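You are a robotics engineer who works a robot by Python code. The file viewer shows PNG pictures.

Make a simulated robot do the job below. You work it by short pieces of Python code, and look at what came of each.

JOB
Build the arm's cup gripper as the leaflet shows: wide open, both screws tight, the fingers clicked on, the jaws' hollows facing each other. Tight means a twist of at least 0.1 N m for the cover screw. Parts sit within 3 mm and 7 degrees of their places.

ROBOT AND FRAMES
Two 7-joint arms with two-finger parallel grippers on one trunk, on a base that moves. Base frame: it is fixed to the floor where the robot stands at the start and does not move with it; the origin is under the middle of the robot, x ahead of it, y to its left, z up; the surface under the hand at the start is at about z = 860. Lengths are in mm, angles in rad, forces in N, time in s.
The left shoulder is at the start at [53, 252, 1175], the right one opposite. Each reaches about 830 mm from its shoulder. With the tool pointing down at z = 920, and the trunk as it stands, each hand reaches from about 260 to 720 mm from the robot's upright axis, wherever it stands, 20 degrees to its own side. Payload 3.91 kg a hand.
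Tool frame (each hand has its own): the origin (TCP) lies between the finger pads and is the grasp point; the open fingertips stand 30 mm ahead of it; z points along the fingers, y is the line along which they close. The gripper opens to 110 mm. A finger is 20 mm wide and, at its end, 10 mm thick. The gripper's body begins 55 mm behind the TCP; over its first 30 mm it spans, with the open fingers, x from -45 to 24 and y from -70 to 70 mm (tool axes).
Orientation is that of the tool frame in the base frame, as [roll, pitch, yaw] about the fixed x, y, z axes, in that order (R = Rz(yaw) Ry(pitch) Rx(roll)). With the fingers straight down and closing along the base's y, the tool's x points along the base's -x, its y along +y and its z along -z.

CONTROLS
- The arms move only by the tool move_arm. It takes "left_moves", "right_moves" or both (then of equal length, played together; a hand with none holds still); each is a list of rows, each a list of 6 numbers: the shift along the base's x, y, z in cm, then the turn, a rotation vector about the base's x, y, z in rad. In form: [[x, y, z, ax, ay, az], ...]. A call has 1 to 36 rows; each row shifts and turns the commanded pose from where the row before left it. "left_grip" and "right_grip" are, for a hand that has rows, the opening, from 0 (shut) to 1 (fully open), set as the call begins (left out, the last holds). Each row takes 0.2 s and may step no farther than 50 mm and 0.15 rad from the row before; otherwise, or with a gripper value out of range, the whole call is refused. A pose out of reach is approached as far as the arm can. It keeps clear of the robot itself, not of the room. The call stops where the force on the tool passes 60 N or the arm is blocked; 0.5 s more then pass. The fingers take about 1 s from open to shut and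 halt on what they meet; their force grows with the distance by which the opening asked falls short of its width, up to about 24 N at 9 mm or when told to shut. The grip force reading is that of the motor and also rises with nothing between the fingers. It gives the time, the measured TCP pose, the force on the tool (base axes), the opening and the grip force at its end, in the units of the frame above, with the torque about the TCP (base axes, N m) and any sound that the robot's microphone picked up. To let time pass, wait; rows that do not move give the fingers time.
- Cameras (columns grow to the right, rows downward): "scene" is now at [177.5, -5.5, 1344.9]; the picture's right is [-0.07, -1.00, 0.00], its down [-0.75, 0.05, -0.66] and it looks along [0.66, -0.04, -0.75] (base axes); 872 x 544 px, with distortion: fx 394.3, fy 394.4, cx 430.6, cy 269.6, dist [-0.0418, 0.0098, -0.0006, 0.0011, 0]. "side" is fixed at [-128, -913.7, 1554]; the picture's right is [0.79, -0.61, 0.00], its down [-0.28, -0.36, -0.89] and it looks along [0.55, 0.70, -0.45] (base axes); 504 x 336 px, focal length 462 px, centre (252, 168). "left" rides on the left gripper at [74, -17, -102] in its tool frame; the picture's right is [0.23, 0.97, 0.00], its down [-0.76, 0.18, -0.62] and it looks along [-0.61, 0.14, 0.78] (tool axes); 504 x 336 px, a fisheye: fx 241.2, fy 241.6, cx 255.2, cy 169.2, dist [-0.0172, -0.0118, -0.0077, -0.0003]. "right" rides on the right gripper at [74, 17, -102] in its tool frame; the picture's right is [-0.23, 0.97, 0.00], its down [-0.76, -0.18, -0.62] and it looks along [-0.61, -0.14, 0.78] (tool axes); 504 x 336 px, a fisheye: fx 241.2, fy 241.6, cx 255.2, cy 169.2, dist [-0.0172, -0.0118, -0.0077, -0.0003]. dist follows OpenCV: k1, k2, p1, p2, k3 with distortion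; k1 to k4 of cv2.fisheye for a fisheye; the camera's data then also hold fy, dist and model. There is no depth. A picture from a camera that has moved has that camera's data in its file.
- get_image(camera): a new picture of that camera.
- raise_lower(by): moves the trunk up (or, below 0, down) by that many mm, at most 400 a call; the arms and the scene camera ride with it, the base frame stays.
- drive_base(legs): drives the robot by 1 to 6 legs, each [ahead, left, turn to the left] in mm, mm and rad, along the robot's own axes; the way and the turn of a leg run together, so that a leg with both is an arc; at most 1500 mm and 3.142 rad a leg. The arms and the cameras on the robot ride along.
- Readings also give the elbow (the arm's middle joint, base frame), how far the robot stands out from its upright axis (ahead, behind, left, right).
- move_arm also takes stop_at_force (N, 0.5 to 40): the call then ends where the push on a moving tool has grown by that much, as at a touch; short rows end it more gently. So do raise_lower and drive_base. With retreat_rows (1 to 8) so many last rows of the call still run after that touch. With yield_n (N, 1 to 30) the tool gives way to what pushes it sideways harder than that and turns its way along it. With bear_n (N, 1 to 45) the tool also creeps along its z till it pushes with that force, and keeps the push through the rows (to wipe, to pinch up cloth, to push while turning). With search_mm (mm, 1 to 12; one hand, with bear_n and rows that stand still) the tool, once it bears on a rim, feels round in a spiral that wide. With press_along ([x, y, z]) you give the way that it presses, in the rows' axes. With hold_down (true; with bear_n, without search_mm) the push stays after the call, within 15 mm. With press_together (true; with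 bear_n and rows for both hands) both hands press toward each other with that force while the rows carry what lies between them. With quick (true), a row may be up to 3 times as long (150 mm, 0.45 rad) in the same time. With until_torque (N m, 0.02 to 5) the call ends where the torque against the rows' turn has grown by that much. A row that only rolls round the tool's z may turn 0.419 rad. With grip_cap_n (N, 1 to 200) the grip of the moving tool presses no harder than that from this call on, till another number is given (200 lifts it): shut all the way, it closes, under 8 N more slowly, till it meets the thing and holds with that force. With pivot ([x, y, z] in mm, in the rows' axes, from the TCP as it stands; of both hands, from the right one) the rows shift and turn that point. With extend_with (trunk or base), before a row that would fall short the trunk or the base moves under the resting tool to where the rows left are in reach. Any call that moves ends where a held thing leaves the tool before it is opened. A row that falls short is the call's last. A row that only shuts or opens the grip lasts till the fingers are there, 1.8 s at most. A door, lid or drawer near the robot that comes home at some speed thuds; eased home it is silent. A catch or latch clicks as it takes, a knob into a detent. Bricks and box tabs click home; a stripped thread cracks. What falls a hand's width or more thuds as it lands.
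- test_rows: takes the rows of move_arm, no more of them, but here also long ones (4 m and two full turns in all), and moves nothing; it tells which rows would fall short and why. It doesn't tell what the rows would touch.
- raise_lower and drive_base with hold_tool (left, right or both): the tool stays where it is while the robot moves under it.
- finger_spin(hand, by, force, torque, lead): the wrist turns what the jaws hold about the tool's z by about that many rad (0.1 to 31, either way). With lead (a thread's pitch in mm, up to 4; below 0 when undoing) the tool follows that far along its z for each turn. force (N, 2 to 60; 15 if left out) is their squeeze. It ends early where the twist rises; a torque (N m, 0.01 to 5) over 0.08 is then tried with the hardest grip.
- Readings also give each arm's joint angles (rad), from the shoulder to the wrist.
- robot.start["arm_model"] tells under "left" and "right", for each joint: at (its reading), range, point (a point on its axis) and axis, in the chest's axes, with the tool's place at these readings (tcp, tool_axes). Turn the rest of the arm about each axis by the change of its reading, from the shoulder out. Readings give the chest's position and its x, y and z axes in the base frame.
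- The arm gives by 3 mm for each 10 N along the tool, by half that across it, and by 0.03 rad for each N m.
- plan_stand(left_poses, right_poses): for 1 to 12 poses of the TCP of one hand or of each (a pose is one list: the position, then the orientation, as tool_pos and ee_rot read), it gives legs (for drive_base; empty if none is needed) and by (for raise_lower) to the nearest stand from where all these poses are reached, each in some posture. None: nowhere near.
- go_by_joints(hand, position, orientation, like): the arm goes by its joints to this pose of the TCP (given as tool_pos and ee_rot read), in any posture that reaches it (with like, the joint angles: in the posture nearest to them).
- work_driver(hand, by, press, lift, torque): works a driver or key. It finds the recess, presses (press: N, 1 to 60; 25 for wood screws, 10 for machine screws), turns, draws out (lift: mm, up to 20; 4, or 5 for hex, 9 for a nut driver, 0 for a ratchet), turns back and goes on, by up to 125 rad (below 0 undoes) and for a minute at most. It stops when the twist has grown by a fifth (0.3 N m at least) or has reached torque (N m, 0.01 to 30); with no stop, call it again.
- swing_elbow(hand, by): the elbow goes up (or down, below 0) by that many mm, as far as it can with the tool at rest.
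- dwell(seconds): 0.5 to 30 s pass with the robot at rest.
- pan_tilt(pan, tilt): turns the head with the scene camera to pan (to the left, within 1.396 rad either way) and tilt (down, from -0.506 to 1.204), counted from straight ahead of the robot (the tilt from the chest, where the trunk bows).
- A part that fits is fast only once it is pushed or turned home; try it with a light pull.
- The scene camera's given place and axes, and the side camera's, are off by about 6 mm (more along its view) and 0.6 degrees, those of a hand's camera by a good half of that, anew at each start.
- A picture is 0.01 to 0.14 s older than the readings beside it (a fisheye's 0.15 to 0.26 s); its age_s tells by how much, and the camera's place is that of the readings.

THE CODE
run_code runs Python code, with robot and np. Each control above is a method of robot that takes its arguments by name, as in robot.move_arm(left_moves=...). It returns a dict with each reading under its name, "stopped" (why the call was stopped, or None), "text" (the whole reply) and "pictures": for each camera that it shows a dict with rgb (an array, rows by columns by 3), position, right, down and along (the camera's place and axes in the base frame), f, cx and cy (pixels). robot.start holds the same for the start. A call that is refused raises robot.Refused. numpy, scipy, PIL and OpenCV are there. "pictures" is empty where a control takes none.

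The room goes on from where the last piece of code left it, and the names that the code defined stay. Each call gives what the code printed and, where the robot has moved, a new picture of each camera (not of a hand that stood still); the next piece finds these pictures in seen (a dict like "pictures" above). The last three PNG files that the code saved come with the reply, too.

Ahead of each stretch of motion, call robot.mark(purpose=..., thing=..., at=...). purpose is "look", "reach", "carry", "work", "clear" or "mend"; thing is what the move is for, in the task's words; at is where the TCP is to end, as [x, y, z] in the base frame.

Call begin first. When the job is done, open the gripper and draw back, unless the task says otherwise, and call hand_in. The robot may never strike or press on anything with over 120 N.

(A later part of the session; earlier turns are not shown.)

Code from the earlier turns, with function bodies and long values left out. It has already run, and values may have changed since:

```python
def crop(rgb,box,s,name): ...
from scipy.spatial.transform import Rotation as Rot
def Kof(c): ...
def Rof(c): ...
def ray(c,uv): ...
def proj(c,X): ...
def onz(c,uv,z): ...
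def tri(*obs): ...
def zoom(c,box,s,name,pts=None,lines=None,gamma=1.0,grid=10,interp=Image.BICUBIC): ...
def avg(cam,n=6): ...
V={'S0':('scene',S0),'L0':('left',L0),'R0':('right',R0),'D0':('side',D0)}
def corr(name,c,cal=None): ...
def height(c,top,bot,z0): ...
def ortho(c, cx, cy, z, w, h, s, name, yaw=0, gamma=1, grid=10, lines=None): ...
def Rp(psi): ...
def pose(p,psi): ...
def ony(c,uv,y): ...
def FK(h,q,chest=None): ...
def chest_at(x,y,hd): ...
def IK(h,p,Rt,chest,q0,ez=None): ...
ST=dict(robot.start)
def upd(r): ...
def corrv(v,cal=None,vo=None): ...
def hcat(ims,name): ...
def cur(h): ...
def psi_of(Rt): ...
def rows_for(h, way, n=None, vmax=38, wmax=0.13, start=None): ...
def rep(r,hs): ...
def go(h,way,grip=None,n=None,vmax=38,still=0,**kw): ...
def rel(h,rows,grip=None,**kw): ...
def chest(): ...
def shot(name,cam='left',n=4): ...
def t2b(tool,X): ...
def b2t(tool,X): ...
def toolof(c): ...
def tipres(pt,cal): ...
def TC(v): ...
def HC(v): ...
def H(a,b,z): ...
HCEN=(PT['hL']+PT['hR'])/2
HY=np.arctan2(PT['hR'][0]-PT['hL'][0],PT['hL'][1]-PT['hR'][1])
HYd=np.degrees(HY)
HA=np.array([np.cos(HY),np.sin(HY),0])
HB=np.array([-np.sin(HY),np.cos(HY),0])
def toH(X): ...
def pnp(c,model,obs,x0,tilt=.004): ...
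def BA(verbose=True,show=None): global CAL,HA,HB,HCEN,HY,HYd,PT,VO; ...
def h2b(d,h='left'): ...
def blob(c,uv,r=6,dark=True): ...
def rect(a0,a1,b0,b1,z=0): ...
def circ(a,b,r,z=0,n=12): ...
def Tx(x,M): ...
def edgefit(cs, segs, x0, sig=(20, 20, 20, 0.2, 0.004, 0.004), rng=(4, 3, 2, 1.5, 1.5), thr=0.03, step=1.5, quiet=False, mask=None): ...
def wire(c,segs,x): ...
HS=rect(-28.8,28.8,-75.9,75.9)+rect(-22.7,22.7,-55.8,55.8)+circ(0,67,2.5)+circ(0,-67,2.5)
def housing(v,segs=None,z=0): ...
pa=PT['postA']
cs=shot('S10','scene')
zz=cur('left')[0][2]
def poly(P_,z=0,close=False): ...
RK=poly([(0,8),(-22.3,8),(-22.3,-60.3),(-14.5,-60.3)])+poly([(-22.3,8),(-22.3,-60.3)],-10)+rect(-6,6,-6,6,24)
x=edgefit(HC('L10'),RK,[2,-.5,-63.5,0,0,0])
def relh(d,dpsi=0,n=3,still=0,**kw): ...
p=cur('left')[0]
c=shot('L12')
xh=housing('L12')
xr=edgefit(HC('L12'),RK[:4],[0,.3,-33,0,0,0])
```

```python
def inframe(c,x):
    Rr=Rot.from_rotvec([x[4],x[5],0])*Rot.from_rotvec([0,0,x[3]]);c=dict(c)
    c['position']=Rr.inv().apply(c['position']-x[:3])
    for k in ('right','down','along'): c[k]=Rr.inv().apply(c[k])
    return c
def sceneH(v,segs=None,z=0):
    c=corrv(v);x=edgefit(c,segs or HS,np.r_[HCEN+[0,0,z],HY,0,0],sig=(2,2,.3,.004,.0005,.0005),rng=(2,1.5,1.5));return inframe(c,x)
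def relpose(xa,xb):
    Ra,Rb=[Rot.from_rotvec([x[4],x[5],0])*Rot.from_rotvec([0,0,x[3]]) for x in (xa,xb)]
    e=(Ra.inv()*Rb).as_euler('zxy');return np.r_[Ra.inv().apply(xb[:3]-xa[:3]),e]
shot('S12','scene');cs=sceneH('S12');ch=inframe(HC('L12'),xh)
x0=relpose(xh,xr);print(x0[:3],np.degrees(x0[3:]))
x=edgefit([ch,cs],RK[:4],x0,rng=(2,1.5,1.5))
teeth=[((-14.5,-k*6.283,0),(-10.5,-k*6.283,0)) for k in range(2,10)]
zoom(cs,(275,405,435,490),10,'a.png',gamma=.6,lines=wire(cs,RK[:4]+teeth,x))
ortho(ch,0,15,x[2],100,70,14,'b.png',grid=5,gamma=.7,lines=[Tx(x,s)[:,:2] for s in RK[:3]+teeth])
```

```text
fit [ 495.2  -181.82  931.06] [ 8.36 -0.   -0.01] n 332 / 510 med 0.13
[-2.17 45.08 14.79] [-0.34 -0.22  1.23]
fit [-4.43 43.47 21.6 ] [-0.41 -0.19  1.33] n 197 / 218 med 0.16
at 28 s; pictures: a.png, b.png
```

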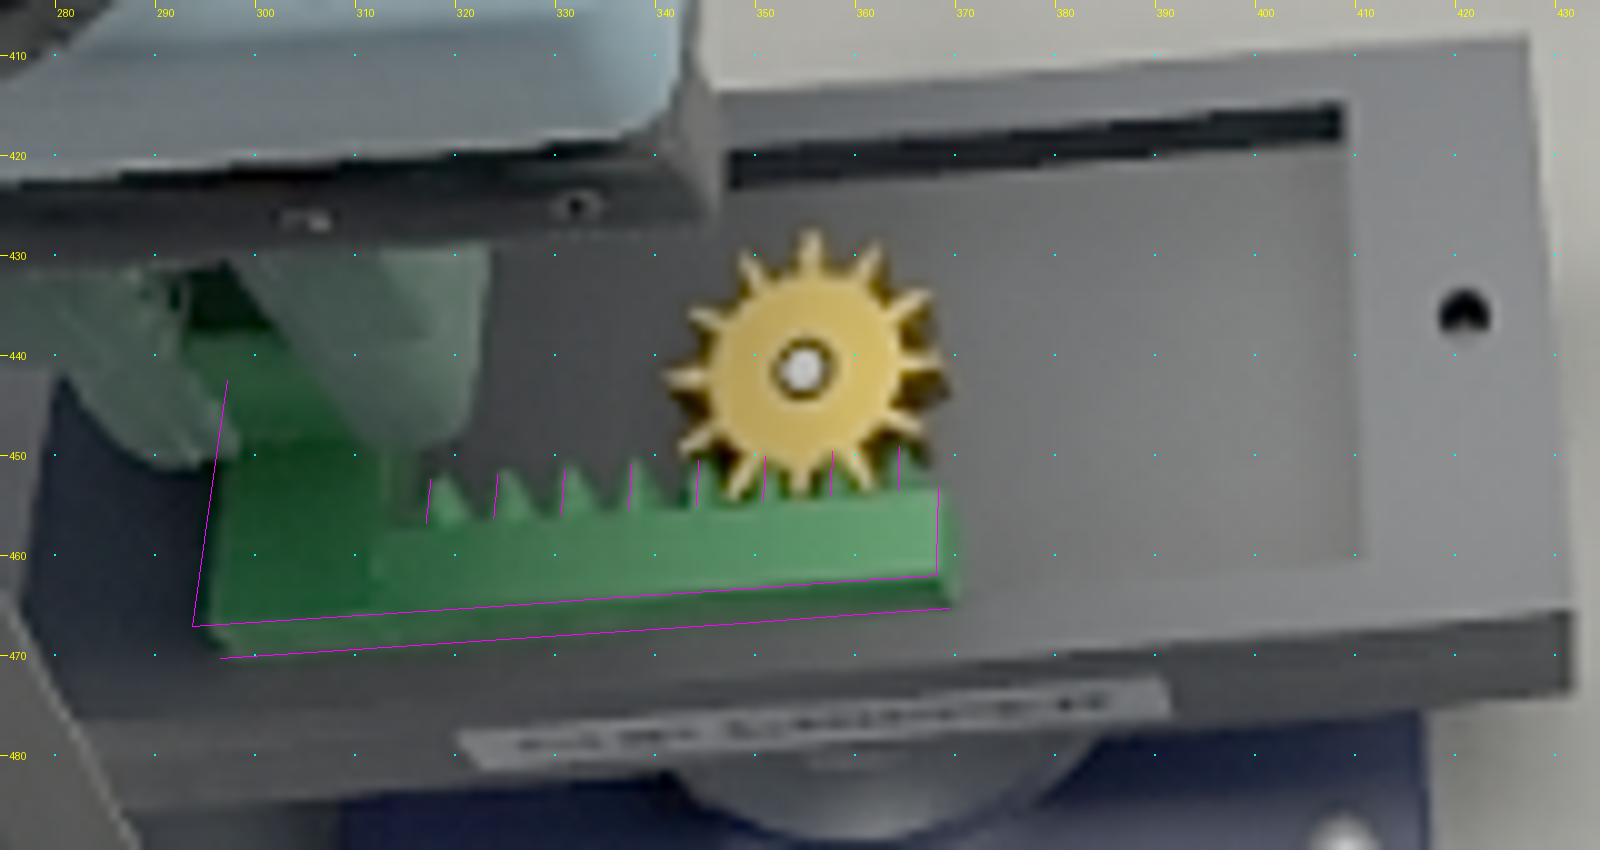

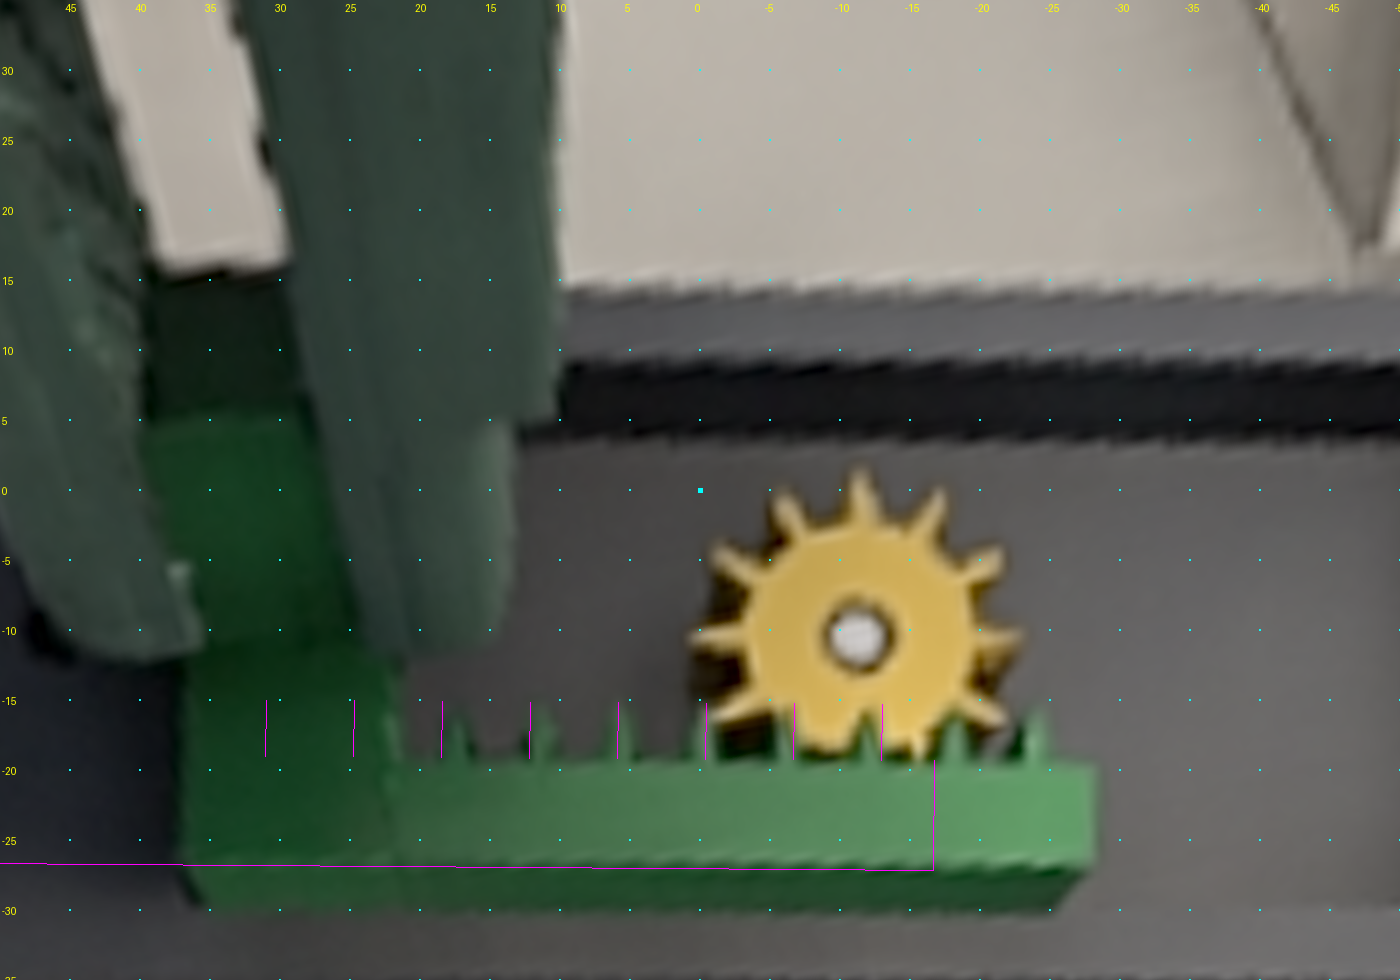

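```python
RK=poly([(-6,8),(-22.5,8),(-22.5,-61.2),(-14.5,-61.2)])+[((-14.5,-k*6.283-2.2,0),(-14.5,-k*6.283-4.1,0)) for k in range(2,9)]
HS_A=rect(-28.8,28.8,-75.9,75.9)+poly([(-22.7,-22),(-22.7,-55.8),(22.7,-55.8),(22.7,20)])+circ(0,-67,2.5)+circ(0,0,2.95,-1)
def measA(v):
    xh=housing(v,HS_A);xr=edgefit(HC(v),RK,[-1,.3,-34.4,0,0,0],sig=(3,3,.3,.02,.003,.003),rng=(3,2,1.5,1.5))
    x=relpose(xh,xr);print('rel',x[:3],np.degrees(x[3:]));return xh,xr,x
xh,xr,x=measA('L12')
edgefit(cs,RK,x,sig=(3,3,.1,.02,.001,.001),rng=(2,1.5,1.5))
```

```text
fit [  1.15 -45.28 -47.94] [ 0.19  0.18 -0.82] n 335 / 404 med 0.13
fit [ -0.59   0.09 -34.52] [-0.2   0.02 -0.01] n 65 / 69 med 0.14
rel [-1.4  45.41 13.3 ] [-0.4  -0.16  0.82]
fit [-1.7  44.96 13.29] [-0.51 -0.16  0.82] n 63 / 69 med 0.13
at 28 s; pictures: none, as the robot has not moved
```

```python
def nudge(d,rot=(0,0,0),still=2,**kw):
    # d in mm and rot in degrees, in the housing's axes
    B=np.array([HA,HB,[0,0,1]]);return rel('left',[np.r_[np.array(d)@B,np.radians(rot)@B].tolist()]+[[0,0,0]]*still,**kw)
r=nudge([1.3,1.8,-1.3],[0,-.5,.42])
shot('L13');xh,xr,x=measA('L13')
```

```text
left t 28.4 pos [ 489.5 -132.8  976. ] psi 8.63 tilt [-0.36 -0.17] F [0.0, 1.4, 0.7] T [-0.03, 0.03, 0.01] w 11.2 gf 23.4 
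   q [2.499, 0.473, -2.121, 2.346, 1.731, -1.045, 1.707] elbow [454.6, 135.4, 1315.7] chest [220.9, -281.3, 1182.0]
   stopped: None {'left_mean force': [0.1, -0.49, 0.54], 'right_mean force': [-0.34, -0.16, 0.05], "left joints allow a turn about the tool's z of": [4.712, -1.571]}
fit [ -1.54 -48.03 -47.03] [-0.24  0.24 -0.44] n 346 / 404 med 0.13
fit [ -0.9    0.2  -34.54] [ 0.19  0.02 -0.  ] n 64 / 69 med 0.14
rel [ 0.53 48.28 12.28] [ 0.44 -0.22  0.44]
at 28 s; pictures: scene, left, side
```

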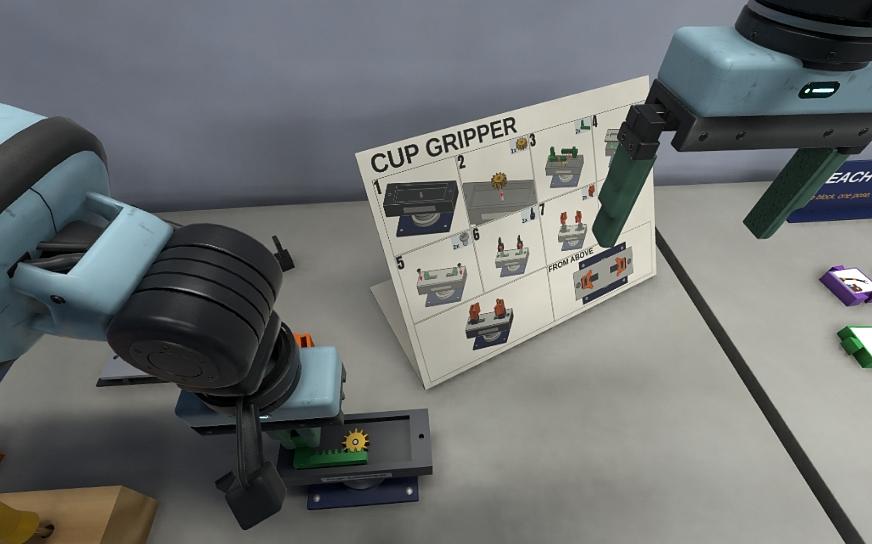

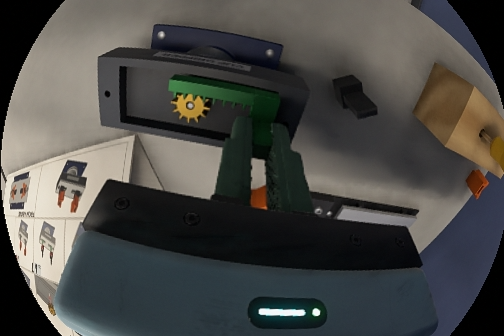

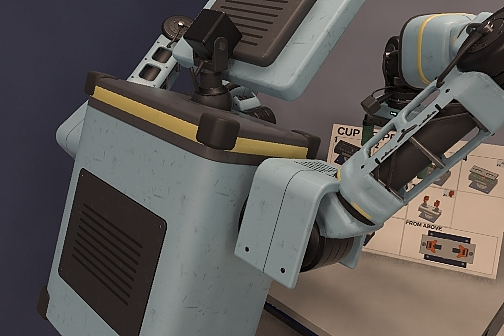

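```python
B_=np.array([HA,HB,[0,0,1]])
r=rel('left',[np.r_[np.array([-.55,-1.1,0])@B_,0,0,np.radians(-.2)].tolist(),[0,0,-.5]]+[[0,0,-2]]*9,stop_at_force=4)
c=shot('L14');xh,xr,x=measA('L14');zoom(c,(90,50,370,210),5.6,'a.png',grid=10,gamma=.6)
```

```text
left t 30.6 pos [ 489.3 -134.1  965.6] psi 8.63 tilt [-0.34 -0.28] F [-0.7, 0.2, -0.4] T [0.02, 0.02, -0.02] w 11.2 gf 23.9 
   q [2.471, 0.459, -2.136, 2.344, 1.688, -1.031, 1.731] elbow [461.4, 135.9, 1309.5] chest [221.0, -281.2, 1182.0]
   stopped: stopped in row 9 (left hand): the force on the tool changed by as much as was asked; the commanded pose now lies on the row's line, as far along as the tool got {"left joints allow a turn about the tool's z of": [4.712, -1.222], 'stopped in row 9 (left hand)': "the force on the tool changed by as much as was asked; the commanded pose now lies on the row's line, as far along as the tool got"}
fit [ -1.23 -46.79 -34.82] [-0.21  0.26 -0.44] n 342 / 404 med 0.13
fit [ -1.36   0.34 -34.56] [ 0.83  0.02 -0.01] n 66 / 69 med 0.27
rel [-0.29 47.13  0.05] [ 1.04 -0.25  0.42]
at 31 s; pictures: scene, left, side, a.png
```

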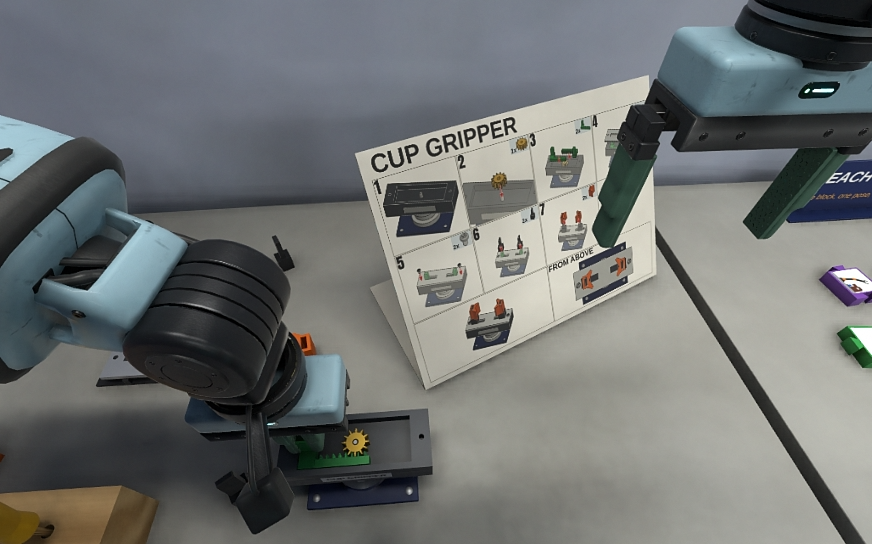

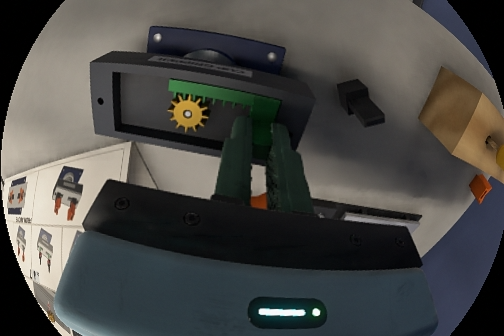

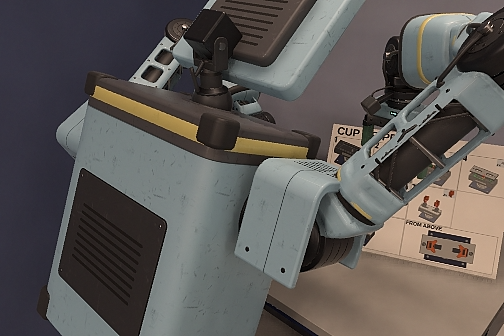

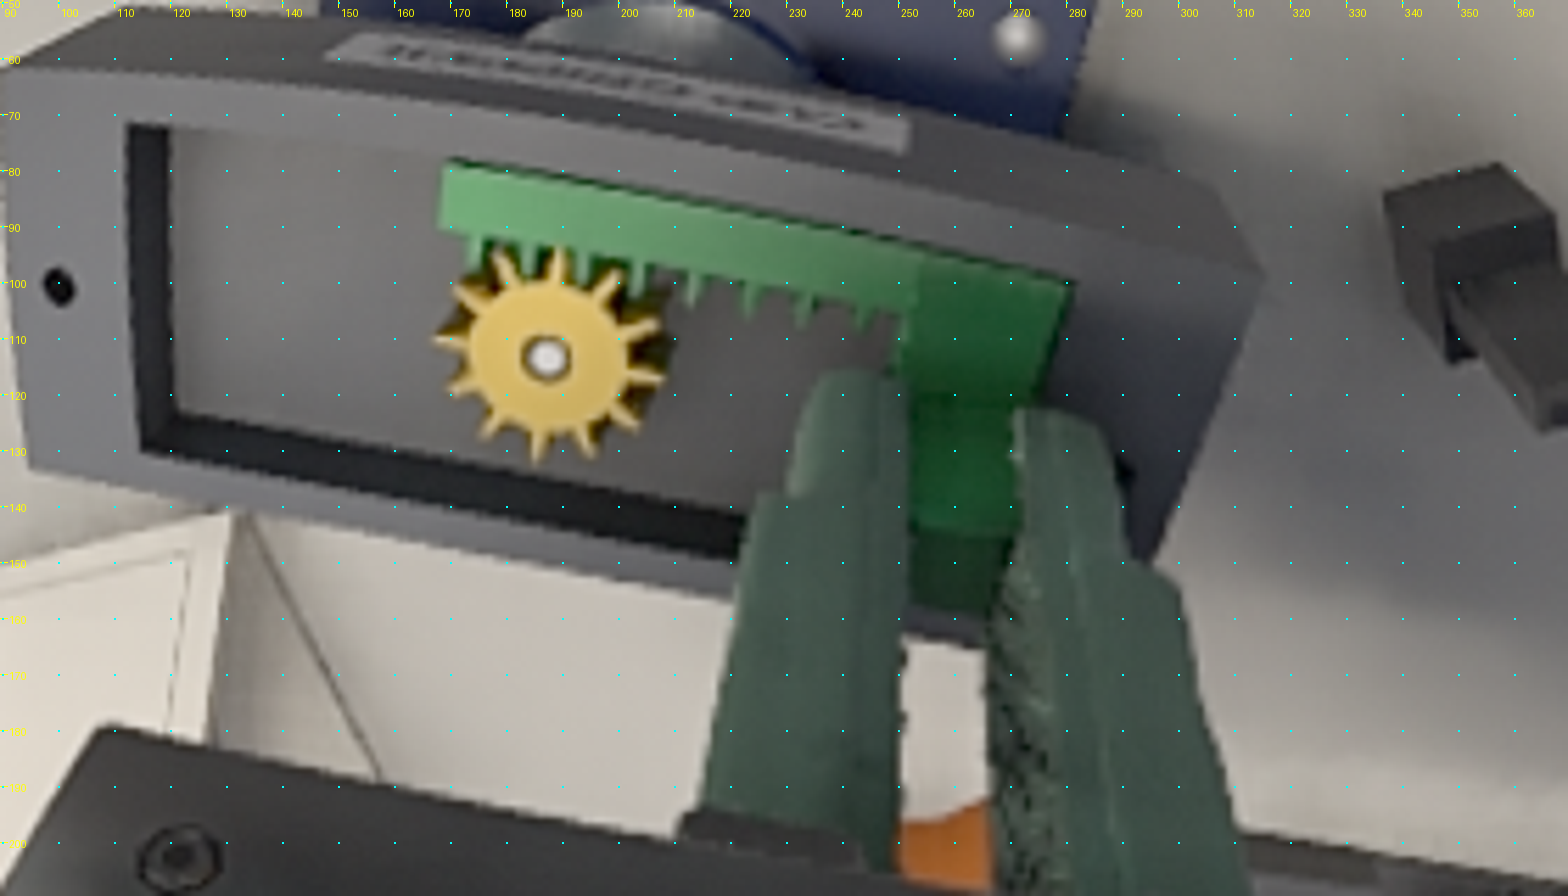

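```python
cs=corrv('S10');pb=PT['postB']
xb=edgefit(cs,RK[:3]+rect(-5.5,5.5,-5.5,5.5,24),[pb[0],pb[1],869,np.radians(187),0,0],sig=(4,4,.3,.2,.001,.001),rng=(3,2,1.5,1.2))
zoom(cs,(150,245,220,290),18,'a.png',gamma=.6,lines=wire(cs,RK[:3]+rect(-5.5,5.5,-5.5,5.5,24),xb))
psB=np.degrees(xb[3])-270
w=[(H(0,47.1,1000),None),((540,-70,1015),-15),((700,110,975),psB+5),((xb[0]-3,xb[1]-2,948),psB),((xb[0],xb[1],932),psB)]
rl=rows_for('left',w);print(len(rl),psB)
print(robot.test_rows(left_moves=rl+[[0,0,-3,0,0,0],[0,0,9,0,0,0],list((H(0,-47,990)-[xb[0],xb[1],992])/10)+[0,0,0],[0,0,-3,0,0,0]])['text'])
```

```text
fit [757.37 142.9  868.99] [190.11  -0.01   0.  ] n 74 / 90 med 0.15
19 -79.88982812106846
every row is in reach
at 31 s; pictures: scene, side, a.png
```

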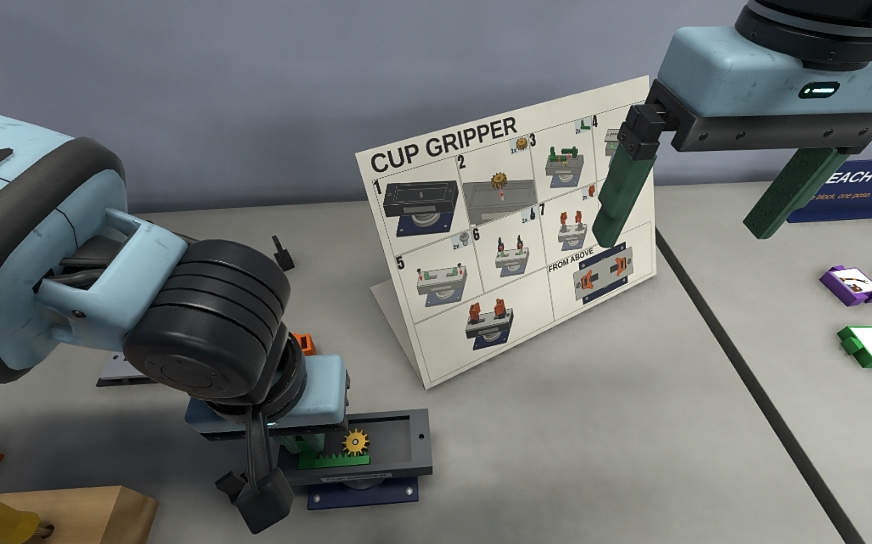

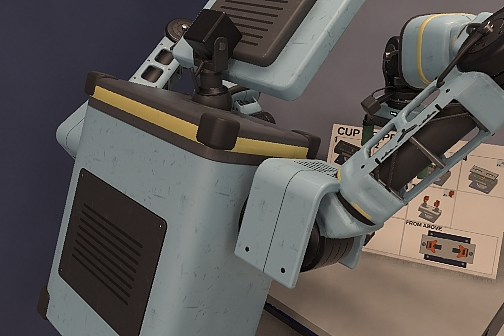

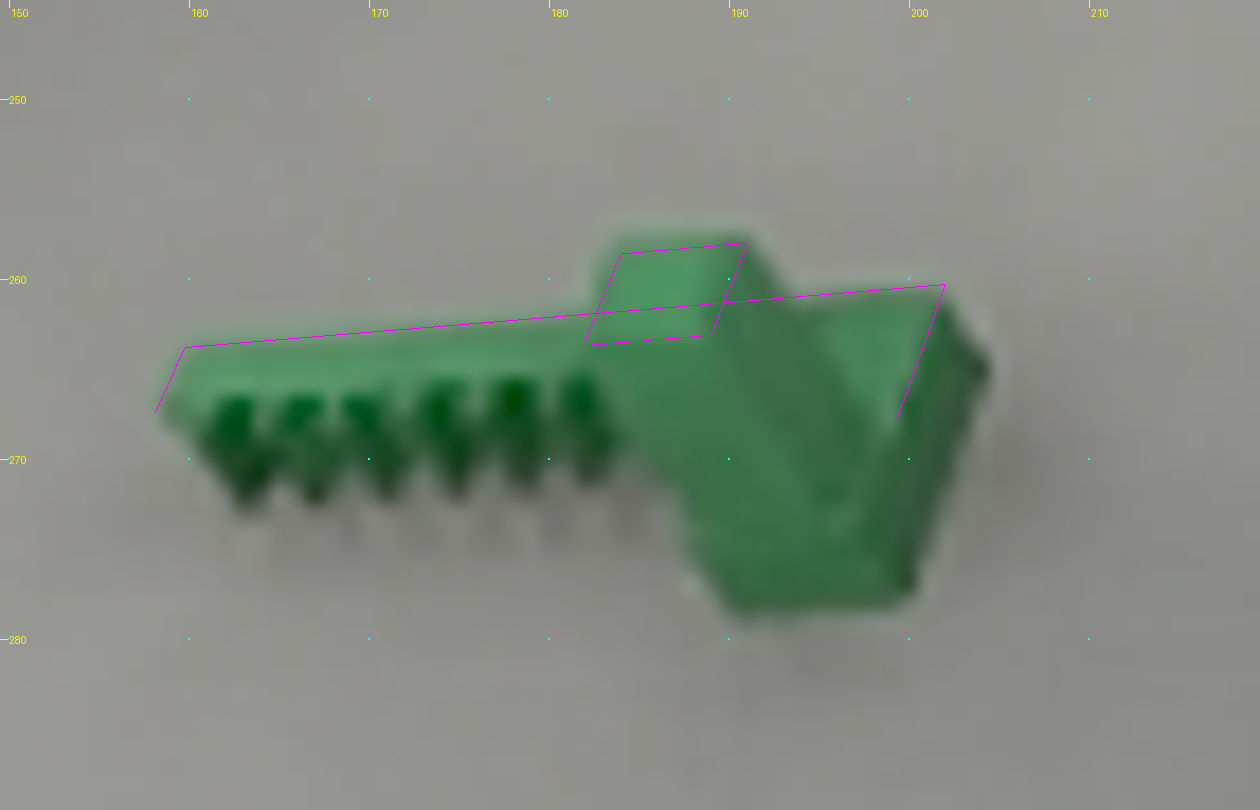

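```python
robot.mark(purpose='clear',thing='first rack',at=H(0,47.1,1000).tolist())
r=rel('left',[[0,0,0]],grip=28/110)
robot.mark(purpose='reach',thing='second rack',at=[xb[0],xb[1],903])
r=go('left',w,still=2)
c=shot('L15');cs=shot('S15','scene')
RKP=RK+poly([(-5.3,5.3),(5.3,5.3)],24)
p,Rt=cur('left');d=Rt.inv().apply(xb[:3]-p)*[-1,1,-1];print(d)
x=edgefit(HC('L15'),RK,np.r_[d,-np.pi/2,0,0],sig=(4,4,.5,.05,.003,.003))
zoom(c,(170,20,370,170),7,'a.png',grid=10,gamma=.7,lines=wire(HC('L15'),RKP,x))
ortho(sceneH('S15',HS_A),0,0,-1,164,70,9.5,'c.png',grid=5,gamma=.7)
```

```text
left t 31.2 pos [ 489.  -133.5  966. ] psi 8.63 tilt [-0.34 -0.28] F [0.0, 0.0, 0.9] T [0.02, 0.0, -0.02] w 27.9 gf 0.0 
   q [2.471, 0.463, -2.138, 2.346, 1.688, -1.031, 1.73] elbow [459.8, 132.0, 1308.4] chest [221.0, -281.2, 1182.0]
   stopped: None {'left_mean force': [0.0, -0.11, 0.19], 'right_mean force': [0.17, 0.25, -0.47], "left joints allow a turn about the tool's z of": [4.712, -1.222]}
left t 35.5 pos [759.6 142.6 929.2] psi -80.19 tilt [-0.05 -0.04] F [0.1, 0.0, -0.9] T [-0.04, -0.02, 0.01] w 27.9 gf 0.0 
   q [2.093, 0.613, -2.032, 1.037, 1.868, -1.29, -1.183] elbow [463.8, 179.1, 1197.7] chest [221.2, -281.2, 1181.8]
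   stopped: None {'left_mean force': [0.1, 0.16, 0.06], 'right_mean force': [-0.25, 0.03, 0.32], "left joints allow a turn about the tool's z of": [1.745, -4.189]}
[ -0.74  -2.18 -60.21]
fit [ -1.93  -2.39 -60.13] [-90.42  -0.01  -0.01] n 68 / 69 med 0.14
fit [ 495.26 -181.88  930.97] [ 8.34 -0.   -0.02] n 386 / 404 med 0.13
at 36 s; pictures: scene, left, side, a.png, c.png
```

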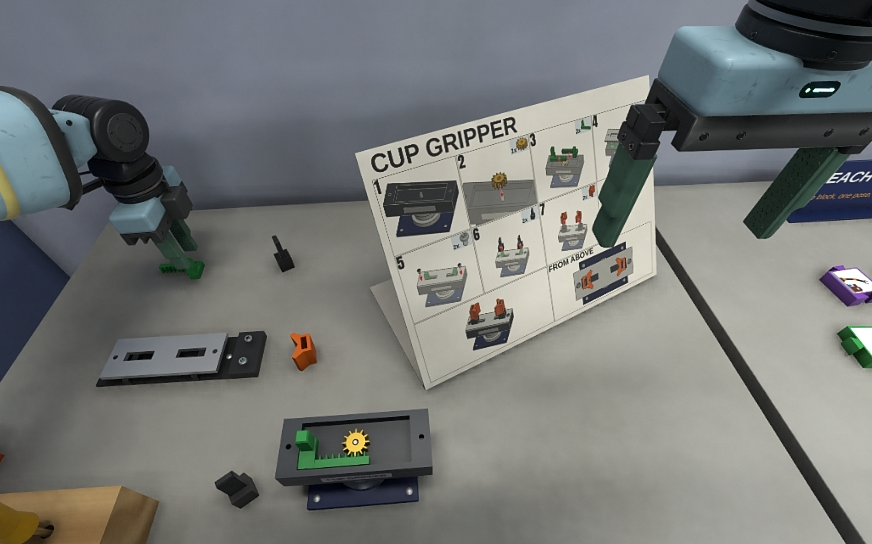

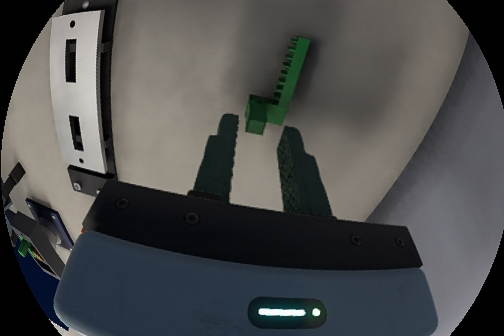

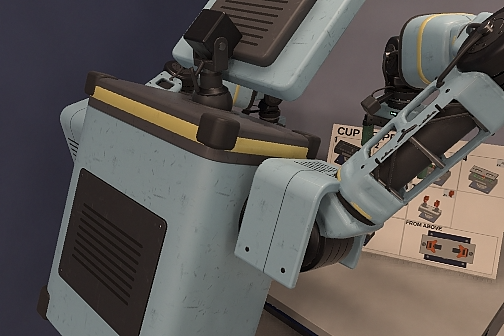

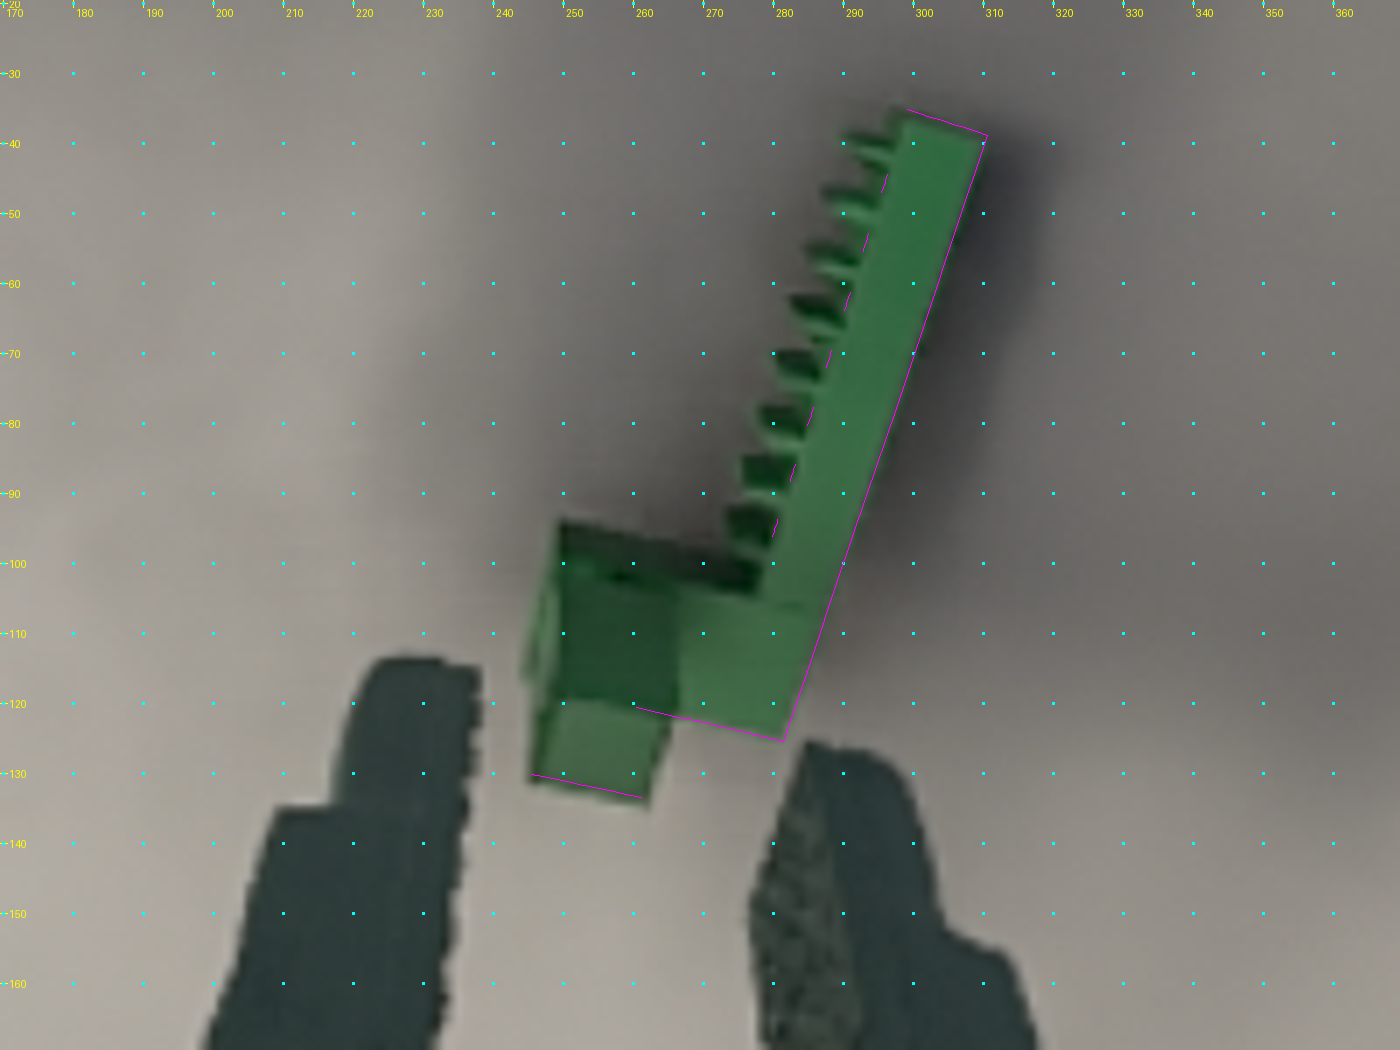

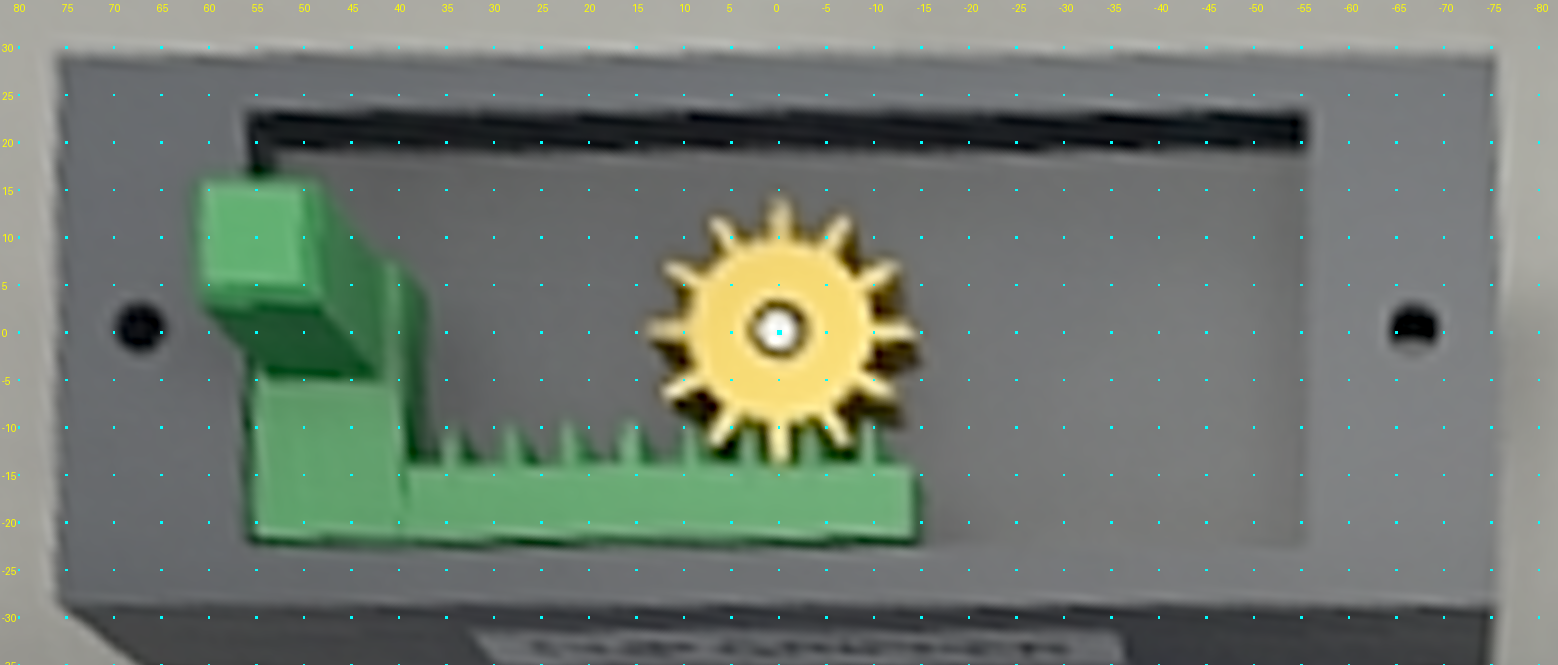

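```python
r=relh([-1.9,-2.6,-27],-0.42)
r=rel('left',[[0,0,0]],grip=0)
assert 8<ST['left_width']<14
c=shot('L16')
robot.mark(purpose='carry',thing='second rack',at=H(0,-47.1,964).tolist())
p=cur('left')[0]
r=go('left',[(p+[-3,-3,40],None),((660,20,995),-81),(H(22,-40,1003),HYd-90),(H(0,-47.1,990),HYd-90),(H(0,-47.1,979),HYd-90)],still=3,vmax=34)
HS_B=rect(-28.8,28.8,-75.9,75.9)+poly([(-22.7,-18),(-22.7,-50)])+poly([(22.7,22),(22.7,55.8),(8,55.8)])+circ(0,0,2.95,-1)+circ(0,67,2.5)
def measB(v):
    xh=housing(v,HS_B);xr=edgefit(HC(v),poly([(-22.5,-8),(-22.5,-61.2),(-14.5,-61.2)])+RK[3:]+poly([(-14,-8),(6,-8)]),[0,.3,-33.5,-np.pi/2,0,0],sig=(3,3,2,.02,.003,.003),rng=(3,2,1.5,1.5))
    x=relpose(xh,xr);print('rel',x[:3],np.degrees(x[3:]));return xh,xr,x
c=shot('L17');xh,xr,x=measB('L17')
zoom(c,(180,0,380,170),7,'a.png',grid=10,gamma=.6,lines=wire(HC('L17'),RK+teeth,xr)+wire(HC('L17'),HS_B,xh))
```

```text
left t 36.4 pos [755.  144.9 902.2] psi -80.65 tilt [-0.07 -0.28] F [-0.4, -0.4, 0.2] T [0.01, -0.02, 0.0] w 27.9 gf 0.1 
   q [2.047, 0.623, -2.028, 1.045, 1.843, -1.248, -1.185] elbow [461.7, 181.4, 1183.6] chest [221.0, -281.2, 1181.8]
   stopped: None {"left joints allow a turn about the tool's z of": [1.745, -4.189]}
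left t 37.2 pos [755.1 144.9 902.3] psi -80.65 tilt [-0.07 -0.28] F [-0.1, 0.1, 0.1] T [0.04, 0.0, -0.01] w 10.8 gf 23.7 
   q [2.047, 0.623, -2.028, 1.045, 1.843, -1.248, -1.185] elbow [461.7, 181.4, 1183.6] chest [221.0, -281.2, 1181.8]
   stopped: None {'left_mean force': [-0.01, -0.19, -0.12], 'right_mean force': [0.19, 0.18, -0.2], "left joints allow a turn about the tool's z of": [1.745, -4.189]}
left t 41.5 pos [ 499.  -229.   981.8] psi -81.68 tilt [-0.09  0.25] F [-0.4, 0.3, -0.8] T [-0.06, -0.01, 0.01] w 10.8 gf 23.7 
   q [2.379, 0.206, -1.932, 2.15, 1.785, -1.134, 0.257] elbow [505.0, 54.6, 1297.4] chest [221.0, -281.2, 1181.8]
   stopped: None {'left_mean force': [-0.13, -0.15, -0.07], 'right_mean force': [-0.04, 0.06, -0.1], "left joints allow a turn about the tool's z of": [3.316, -2.967]}
fit [-46.97   2.21 -50.61] [89.82 -0.08  0.07] n 214 / 354 med 0.16
fit [ -0.07  -0.52 -31.91] [-90.3   -0.02   0.  ] n 56 / 60 med 0.24
rel [ -2.6  -46.88  18.75] [179.89  -0.06  -0.07]
at 42 s; pictures: scene, left, side, a.png
```

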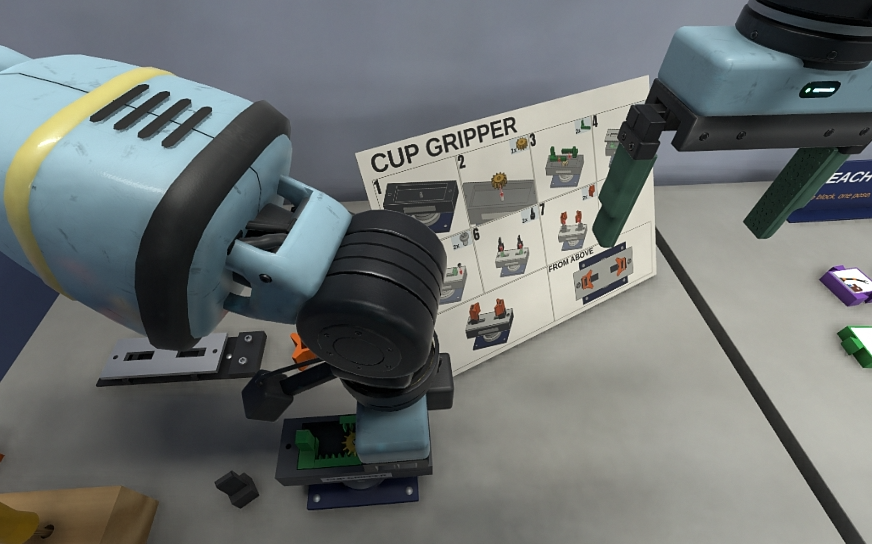

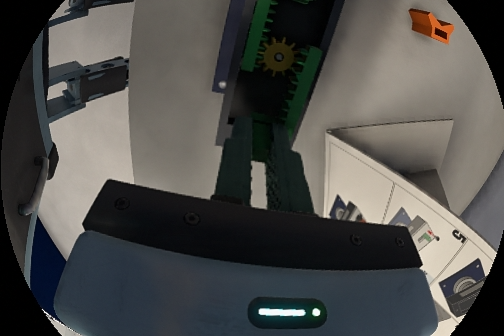

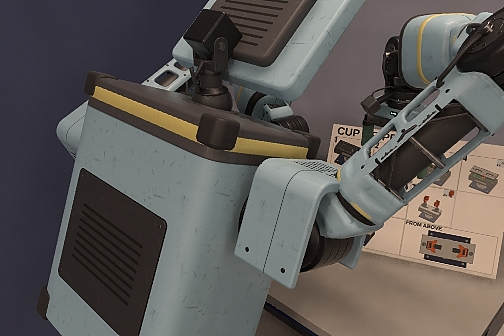

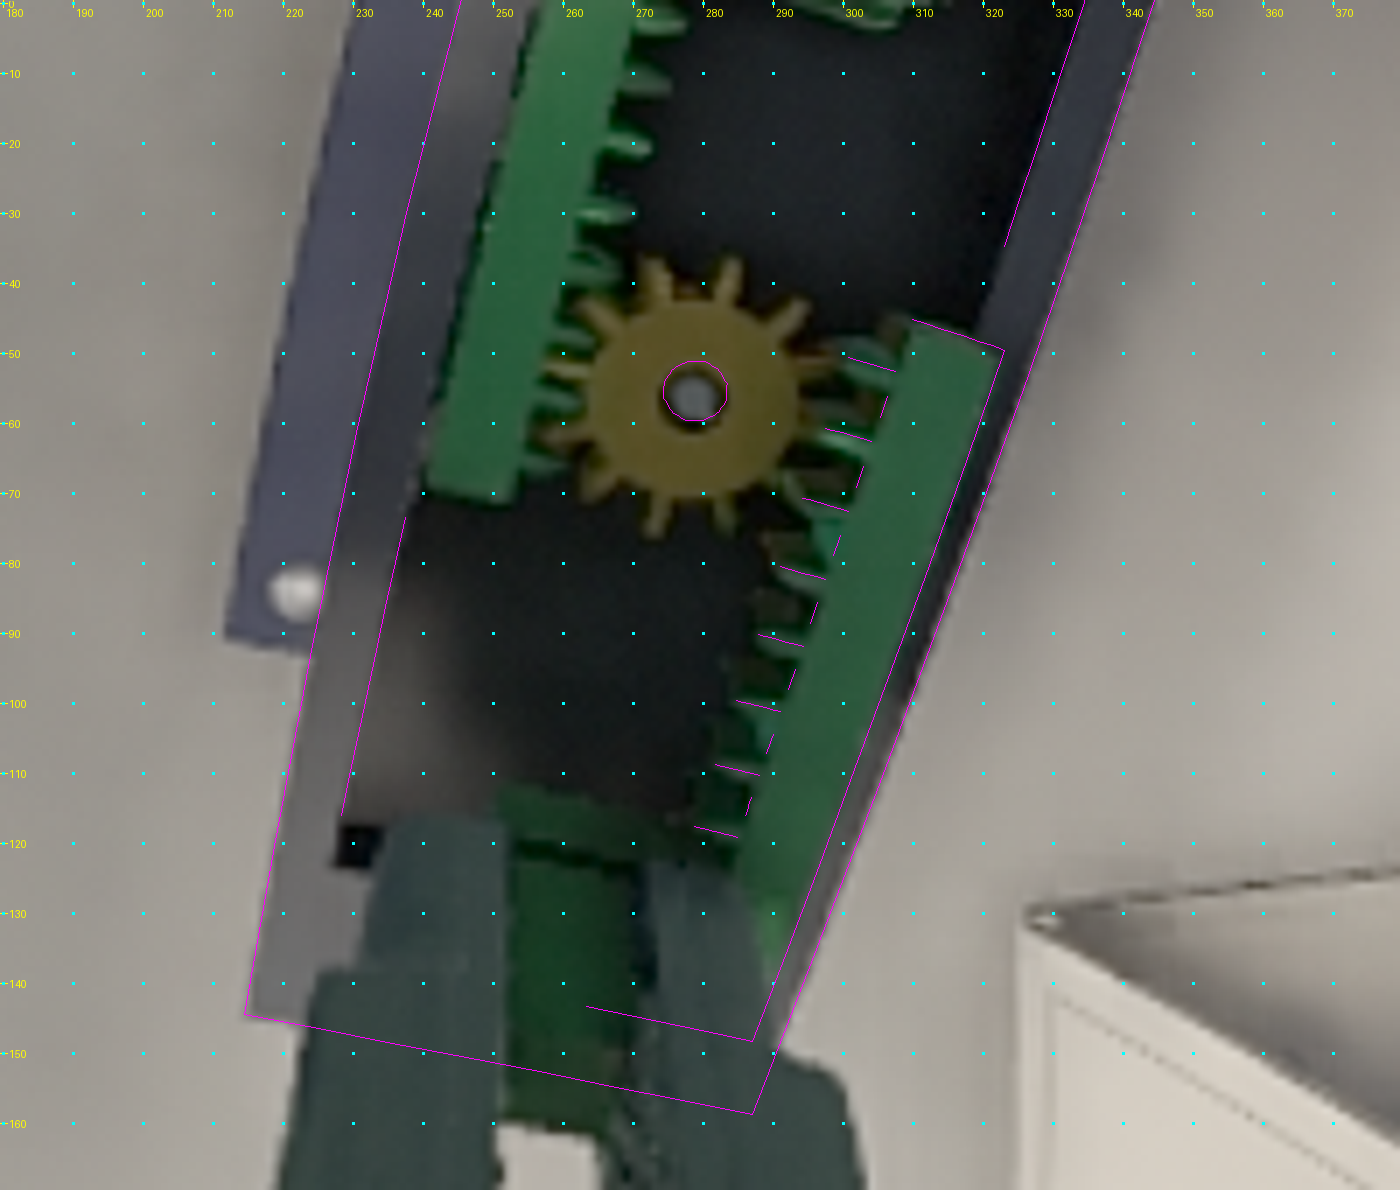

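```python
RKB=poly([(-22.5,-8),(-22.5,-61.2),(-14.5,-61.2)])+RK[3:]
HS_B=poly([(-28.8,30),(-28.8,-75.9),(-22,-75.9)])+poly([(28.8,30),(28.8,-70)])+poly([(-22.7,-35),(-22.7,-55.8),(-19,-55.8)])+poly([(22.7,12),(22.7,40)])+circ(0,0,2.95,-1,24)+circ(0,0,2.95,-1,23)
def measB(v):
    p,Rt=toolof(V[v][1]);d=Rt.inv().apply(HCEN-p)*[-1,1,-1];c=HC(v)
    uv=blob(c,proj(c,d+[0,0,-1]),4,dark=False);g=onz(c,uv,d[2]-1)
    xh=edgefit(c,HS_B,np.r_[g[:2],d[2],HY-np.radians(psi_of(Rt)),0,0],sig=(2,2,1.5,.02,.004,.004),rng=(2,1.5,1.2,1.2),thr=.015)
    print('pin',uv,onz(c,uv,xh[2]-1))
    xr=edgefit(c,RKB,[0,.15,-33.2,-np.pi/2,0,0],sig=(3,.3,1,.02,.003,.003),rng=(3,2,1.5,1.5),thr=.015)
    x=relpose(xh,xr);print('rel',x[:3],np.degrees(x[3:]))
    hcat([ortho(inframe(c,xh),0,-20,-1,64,90,10,None,yaw=-np.pi/2,grid=5,gamma=.5),ortho(inframe(c,xh),0,-20,x[2],64,90,10,None,yaw=-np.pi/2,grid=5,gamma=.5,lines=[[(-q[1]-20,q[0]) for q in Tx(x,s)] for s in RKB[:2]+teeth])],'a.png')
    return xh,xr,x
xh,xr,x=measB('L17')
```

```text
fit [-46.48   2.2  -50.68] [89.81  0.05  0.13] n 208 / 220 med 0.18
pin [278.74  56.6 ] [-46.13   2.36 -51.68]
fit [ -0.02   0.03 -33.82] [-90.35  -0.01  -0.  ] n 44 / 47 med 0.11
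rel [ -2.   -46.43  16.97] [179.84  -0.13   0.06]
at 42 s; pictures: a.png
```

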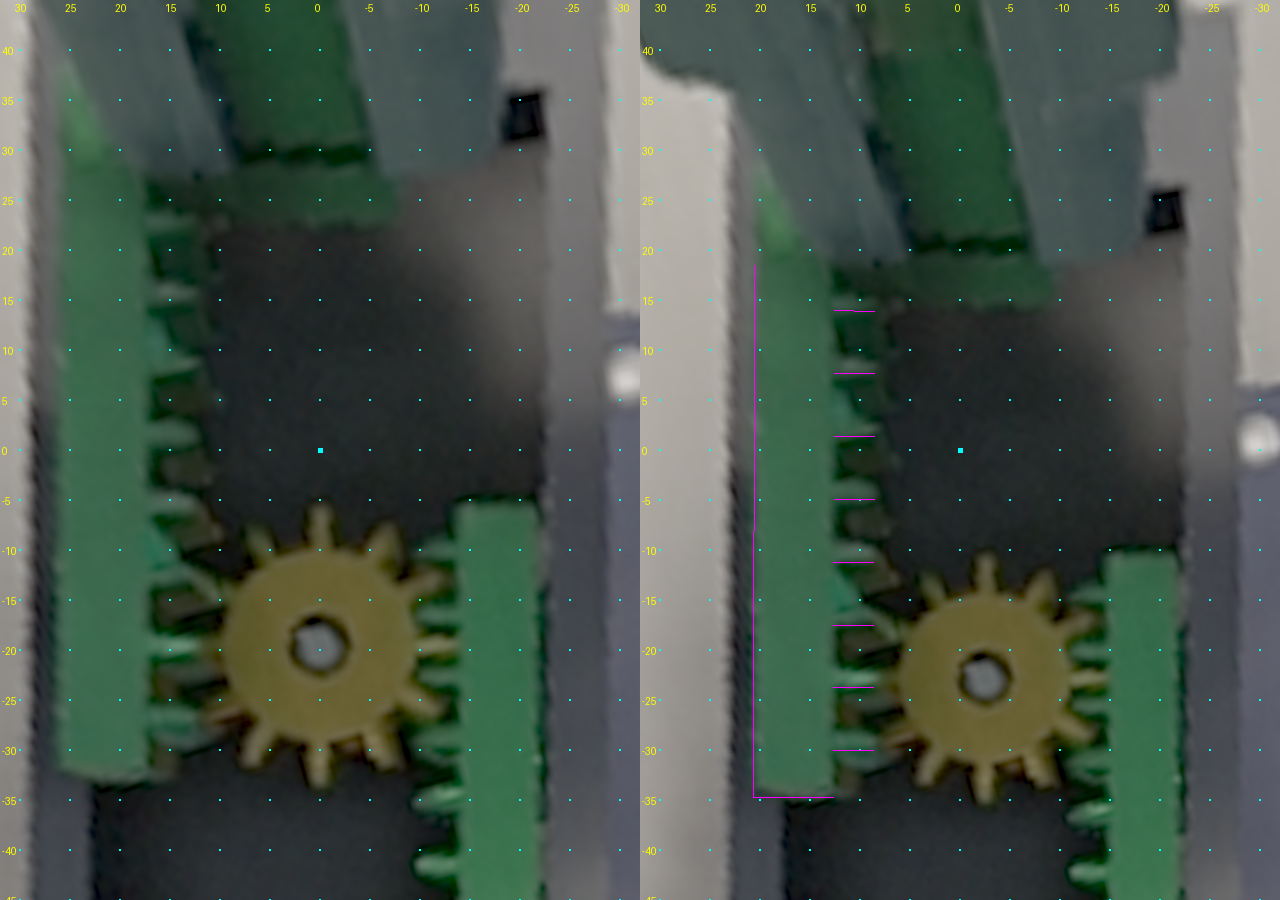

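```python
r=nudge([1.5,0,-4.3],[0,0,.15],still=3)
shot('L18');xh,xr,x=measB('L18')
```

```text
left t 42.4 pos [ 502.9 -229.2  977.9] psi -81.68 tilt [-0.09  0.2 ] F [-0.1, 0.9, 1.0] T [-0.01, -0.02, 0.0] w 10.8 gf 24.1 
   q [2.368, 0.201, -1.939, 2.142, 1.773, -1.129, 0.255] elbow [501.7, 51.6, 1292.7] chest [221.0, -281.2, 1181.8]
   stopped: None {'left_mean force': [-0.17, -0.08, 0.34], 'right_mean force': [-0.35, 0.11, 0.26], "left joints allow a turn about the tool's z of": [3.142, -2.967]}
fit [-47.56  -0.34 -46.06] [89.77  0.03  0.23] n 195 / 220 med 0.18
pin [275.79  55.16] [-47.4   -0.29 -47.06]
fit [ -0.26   0.68 -30.85] [-90.31   0.02   0.  ] n 39 / 47 med 0.12
rel [  1.22 -47.23  15.4 ] [179.92  -0.23   0.01]
at 42 s; pictures: scene, left, side, a.png
```

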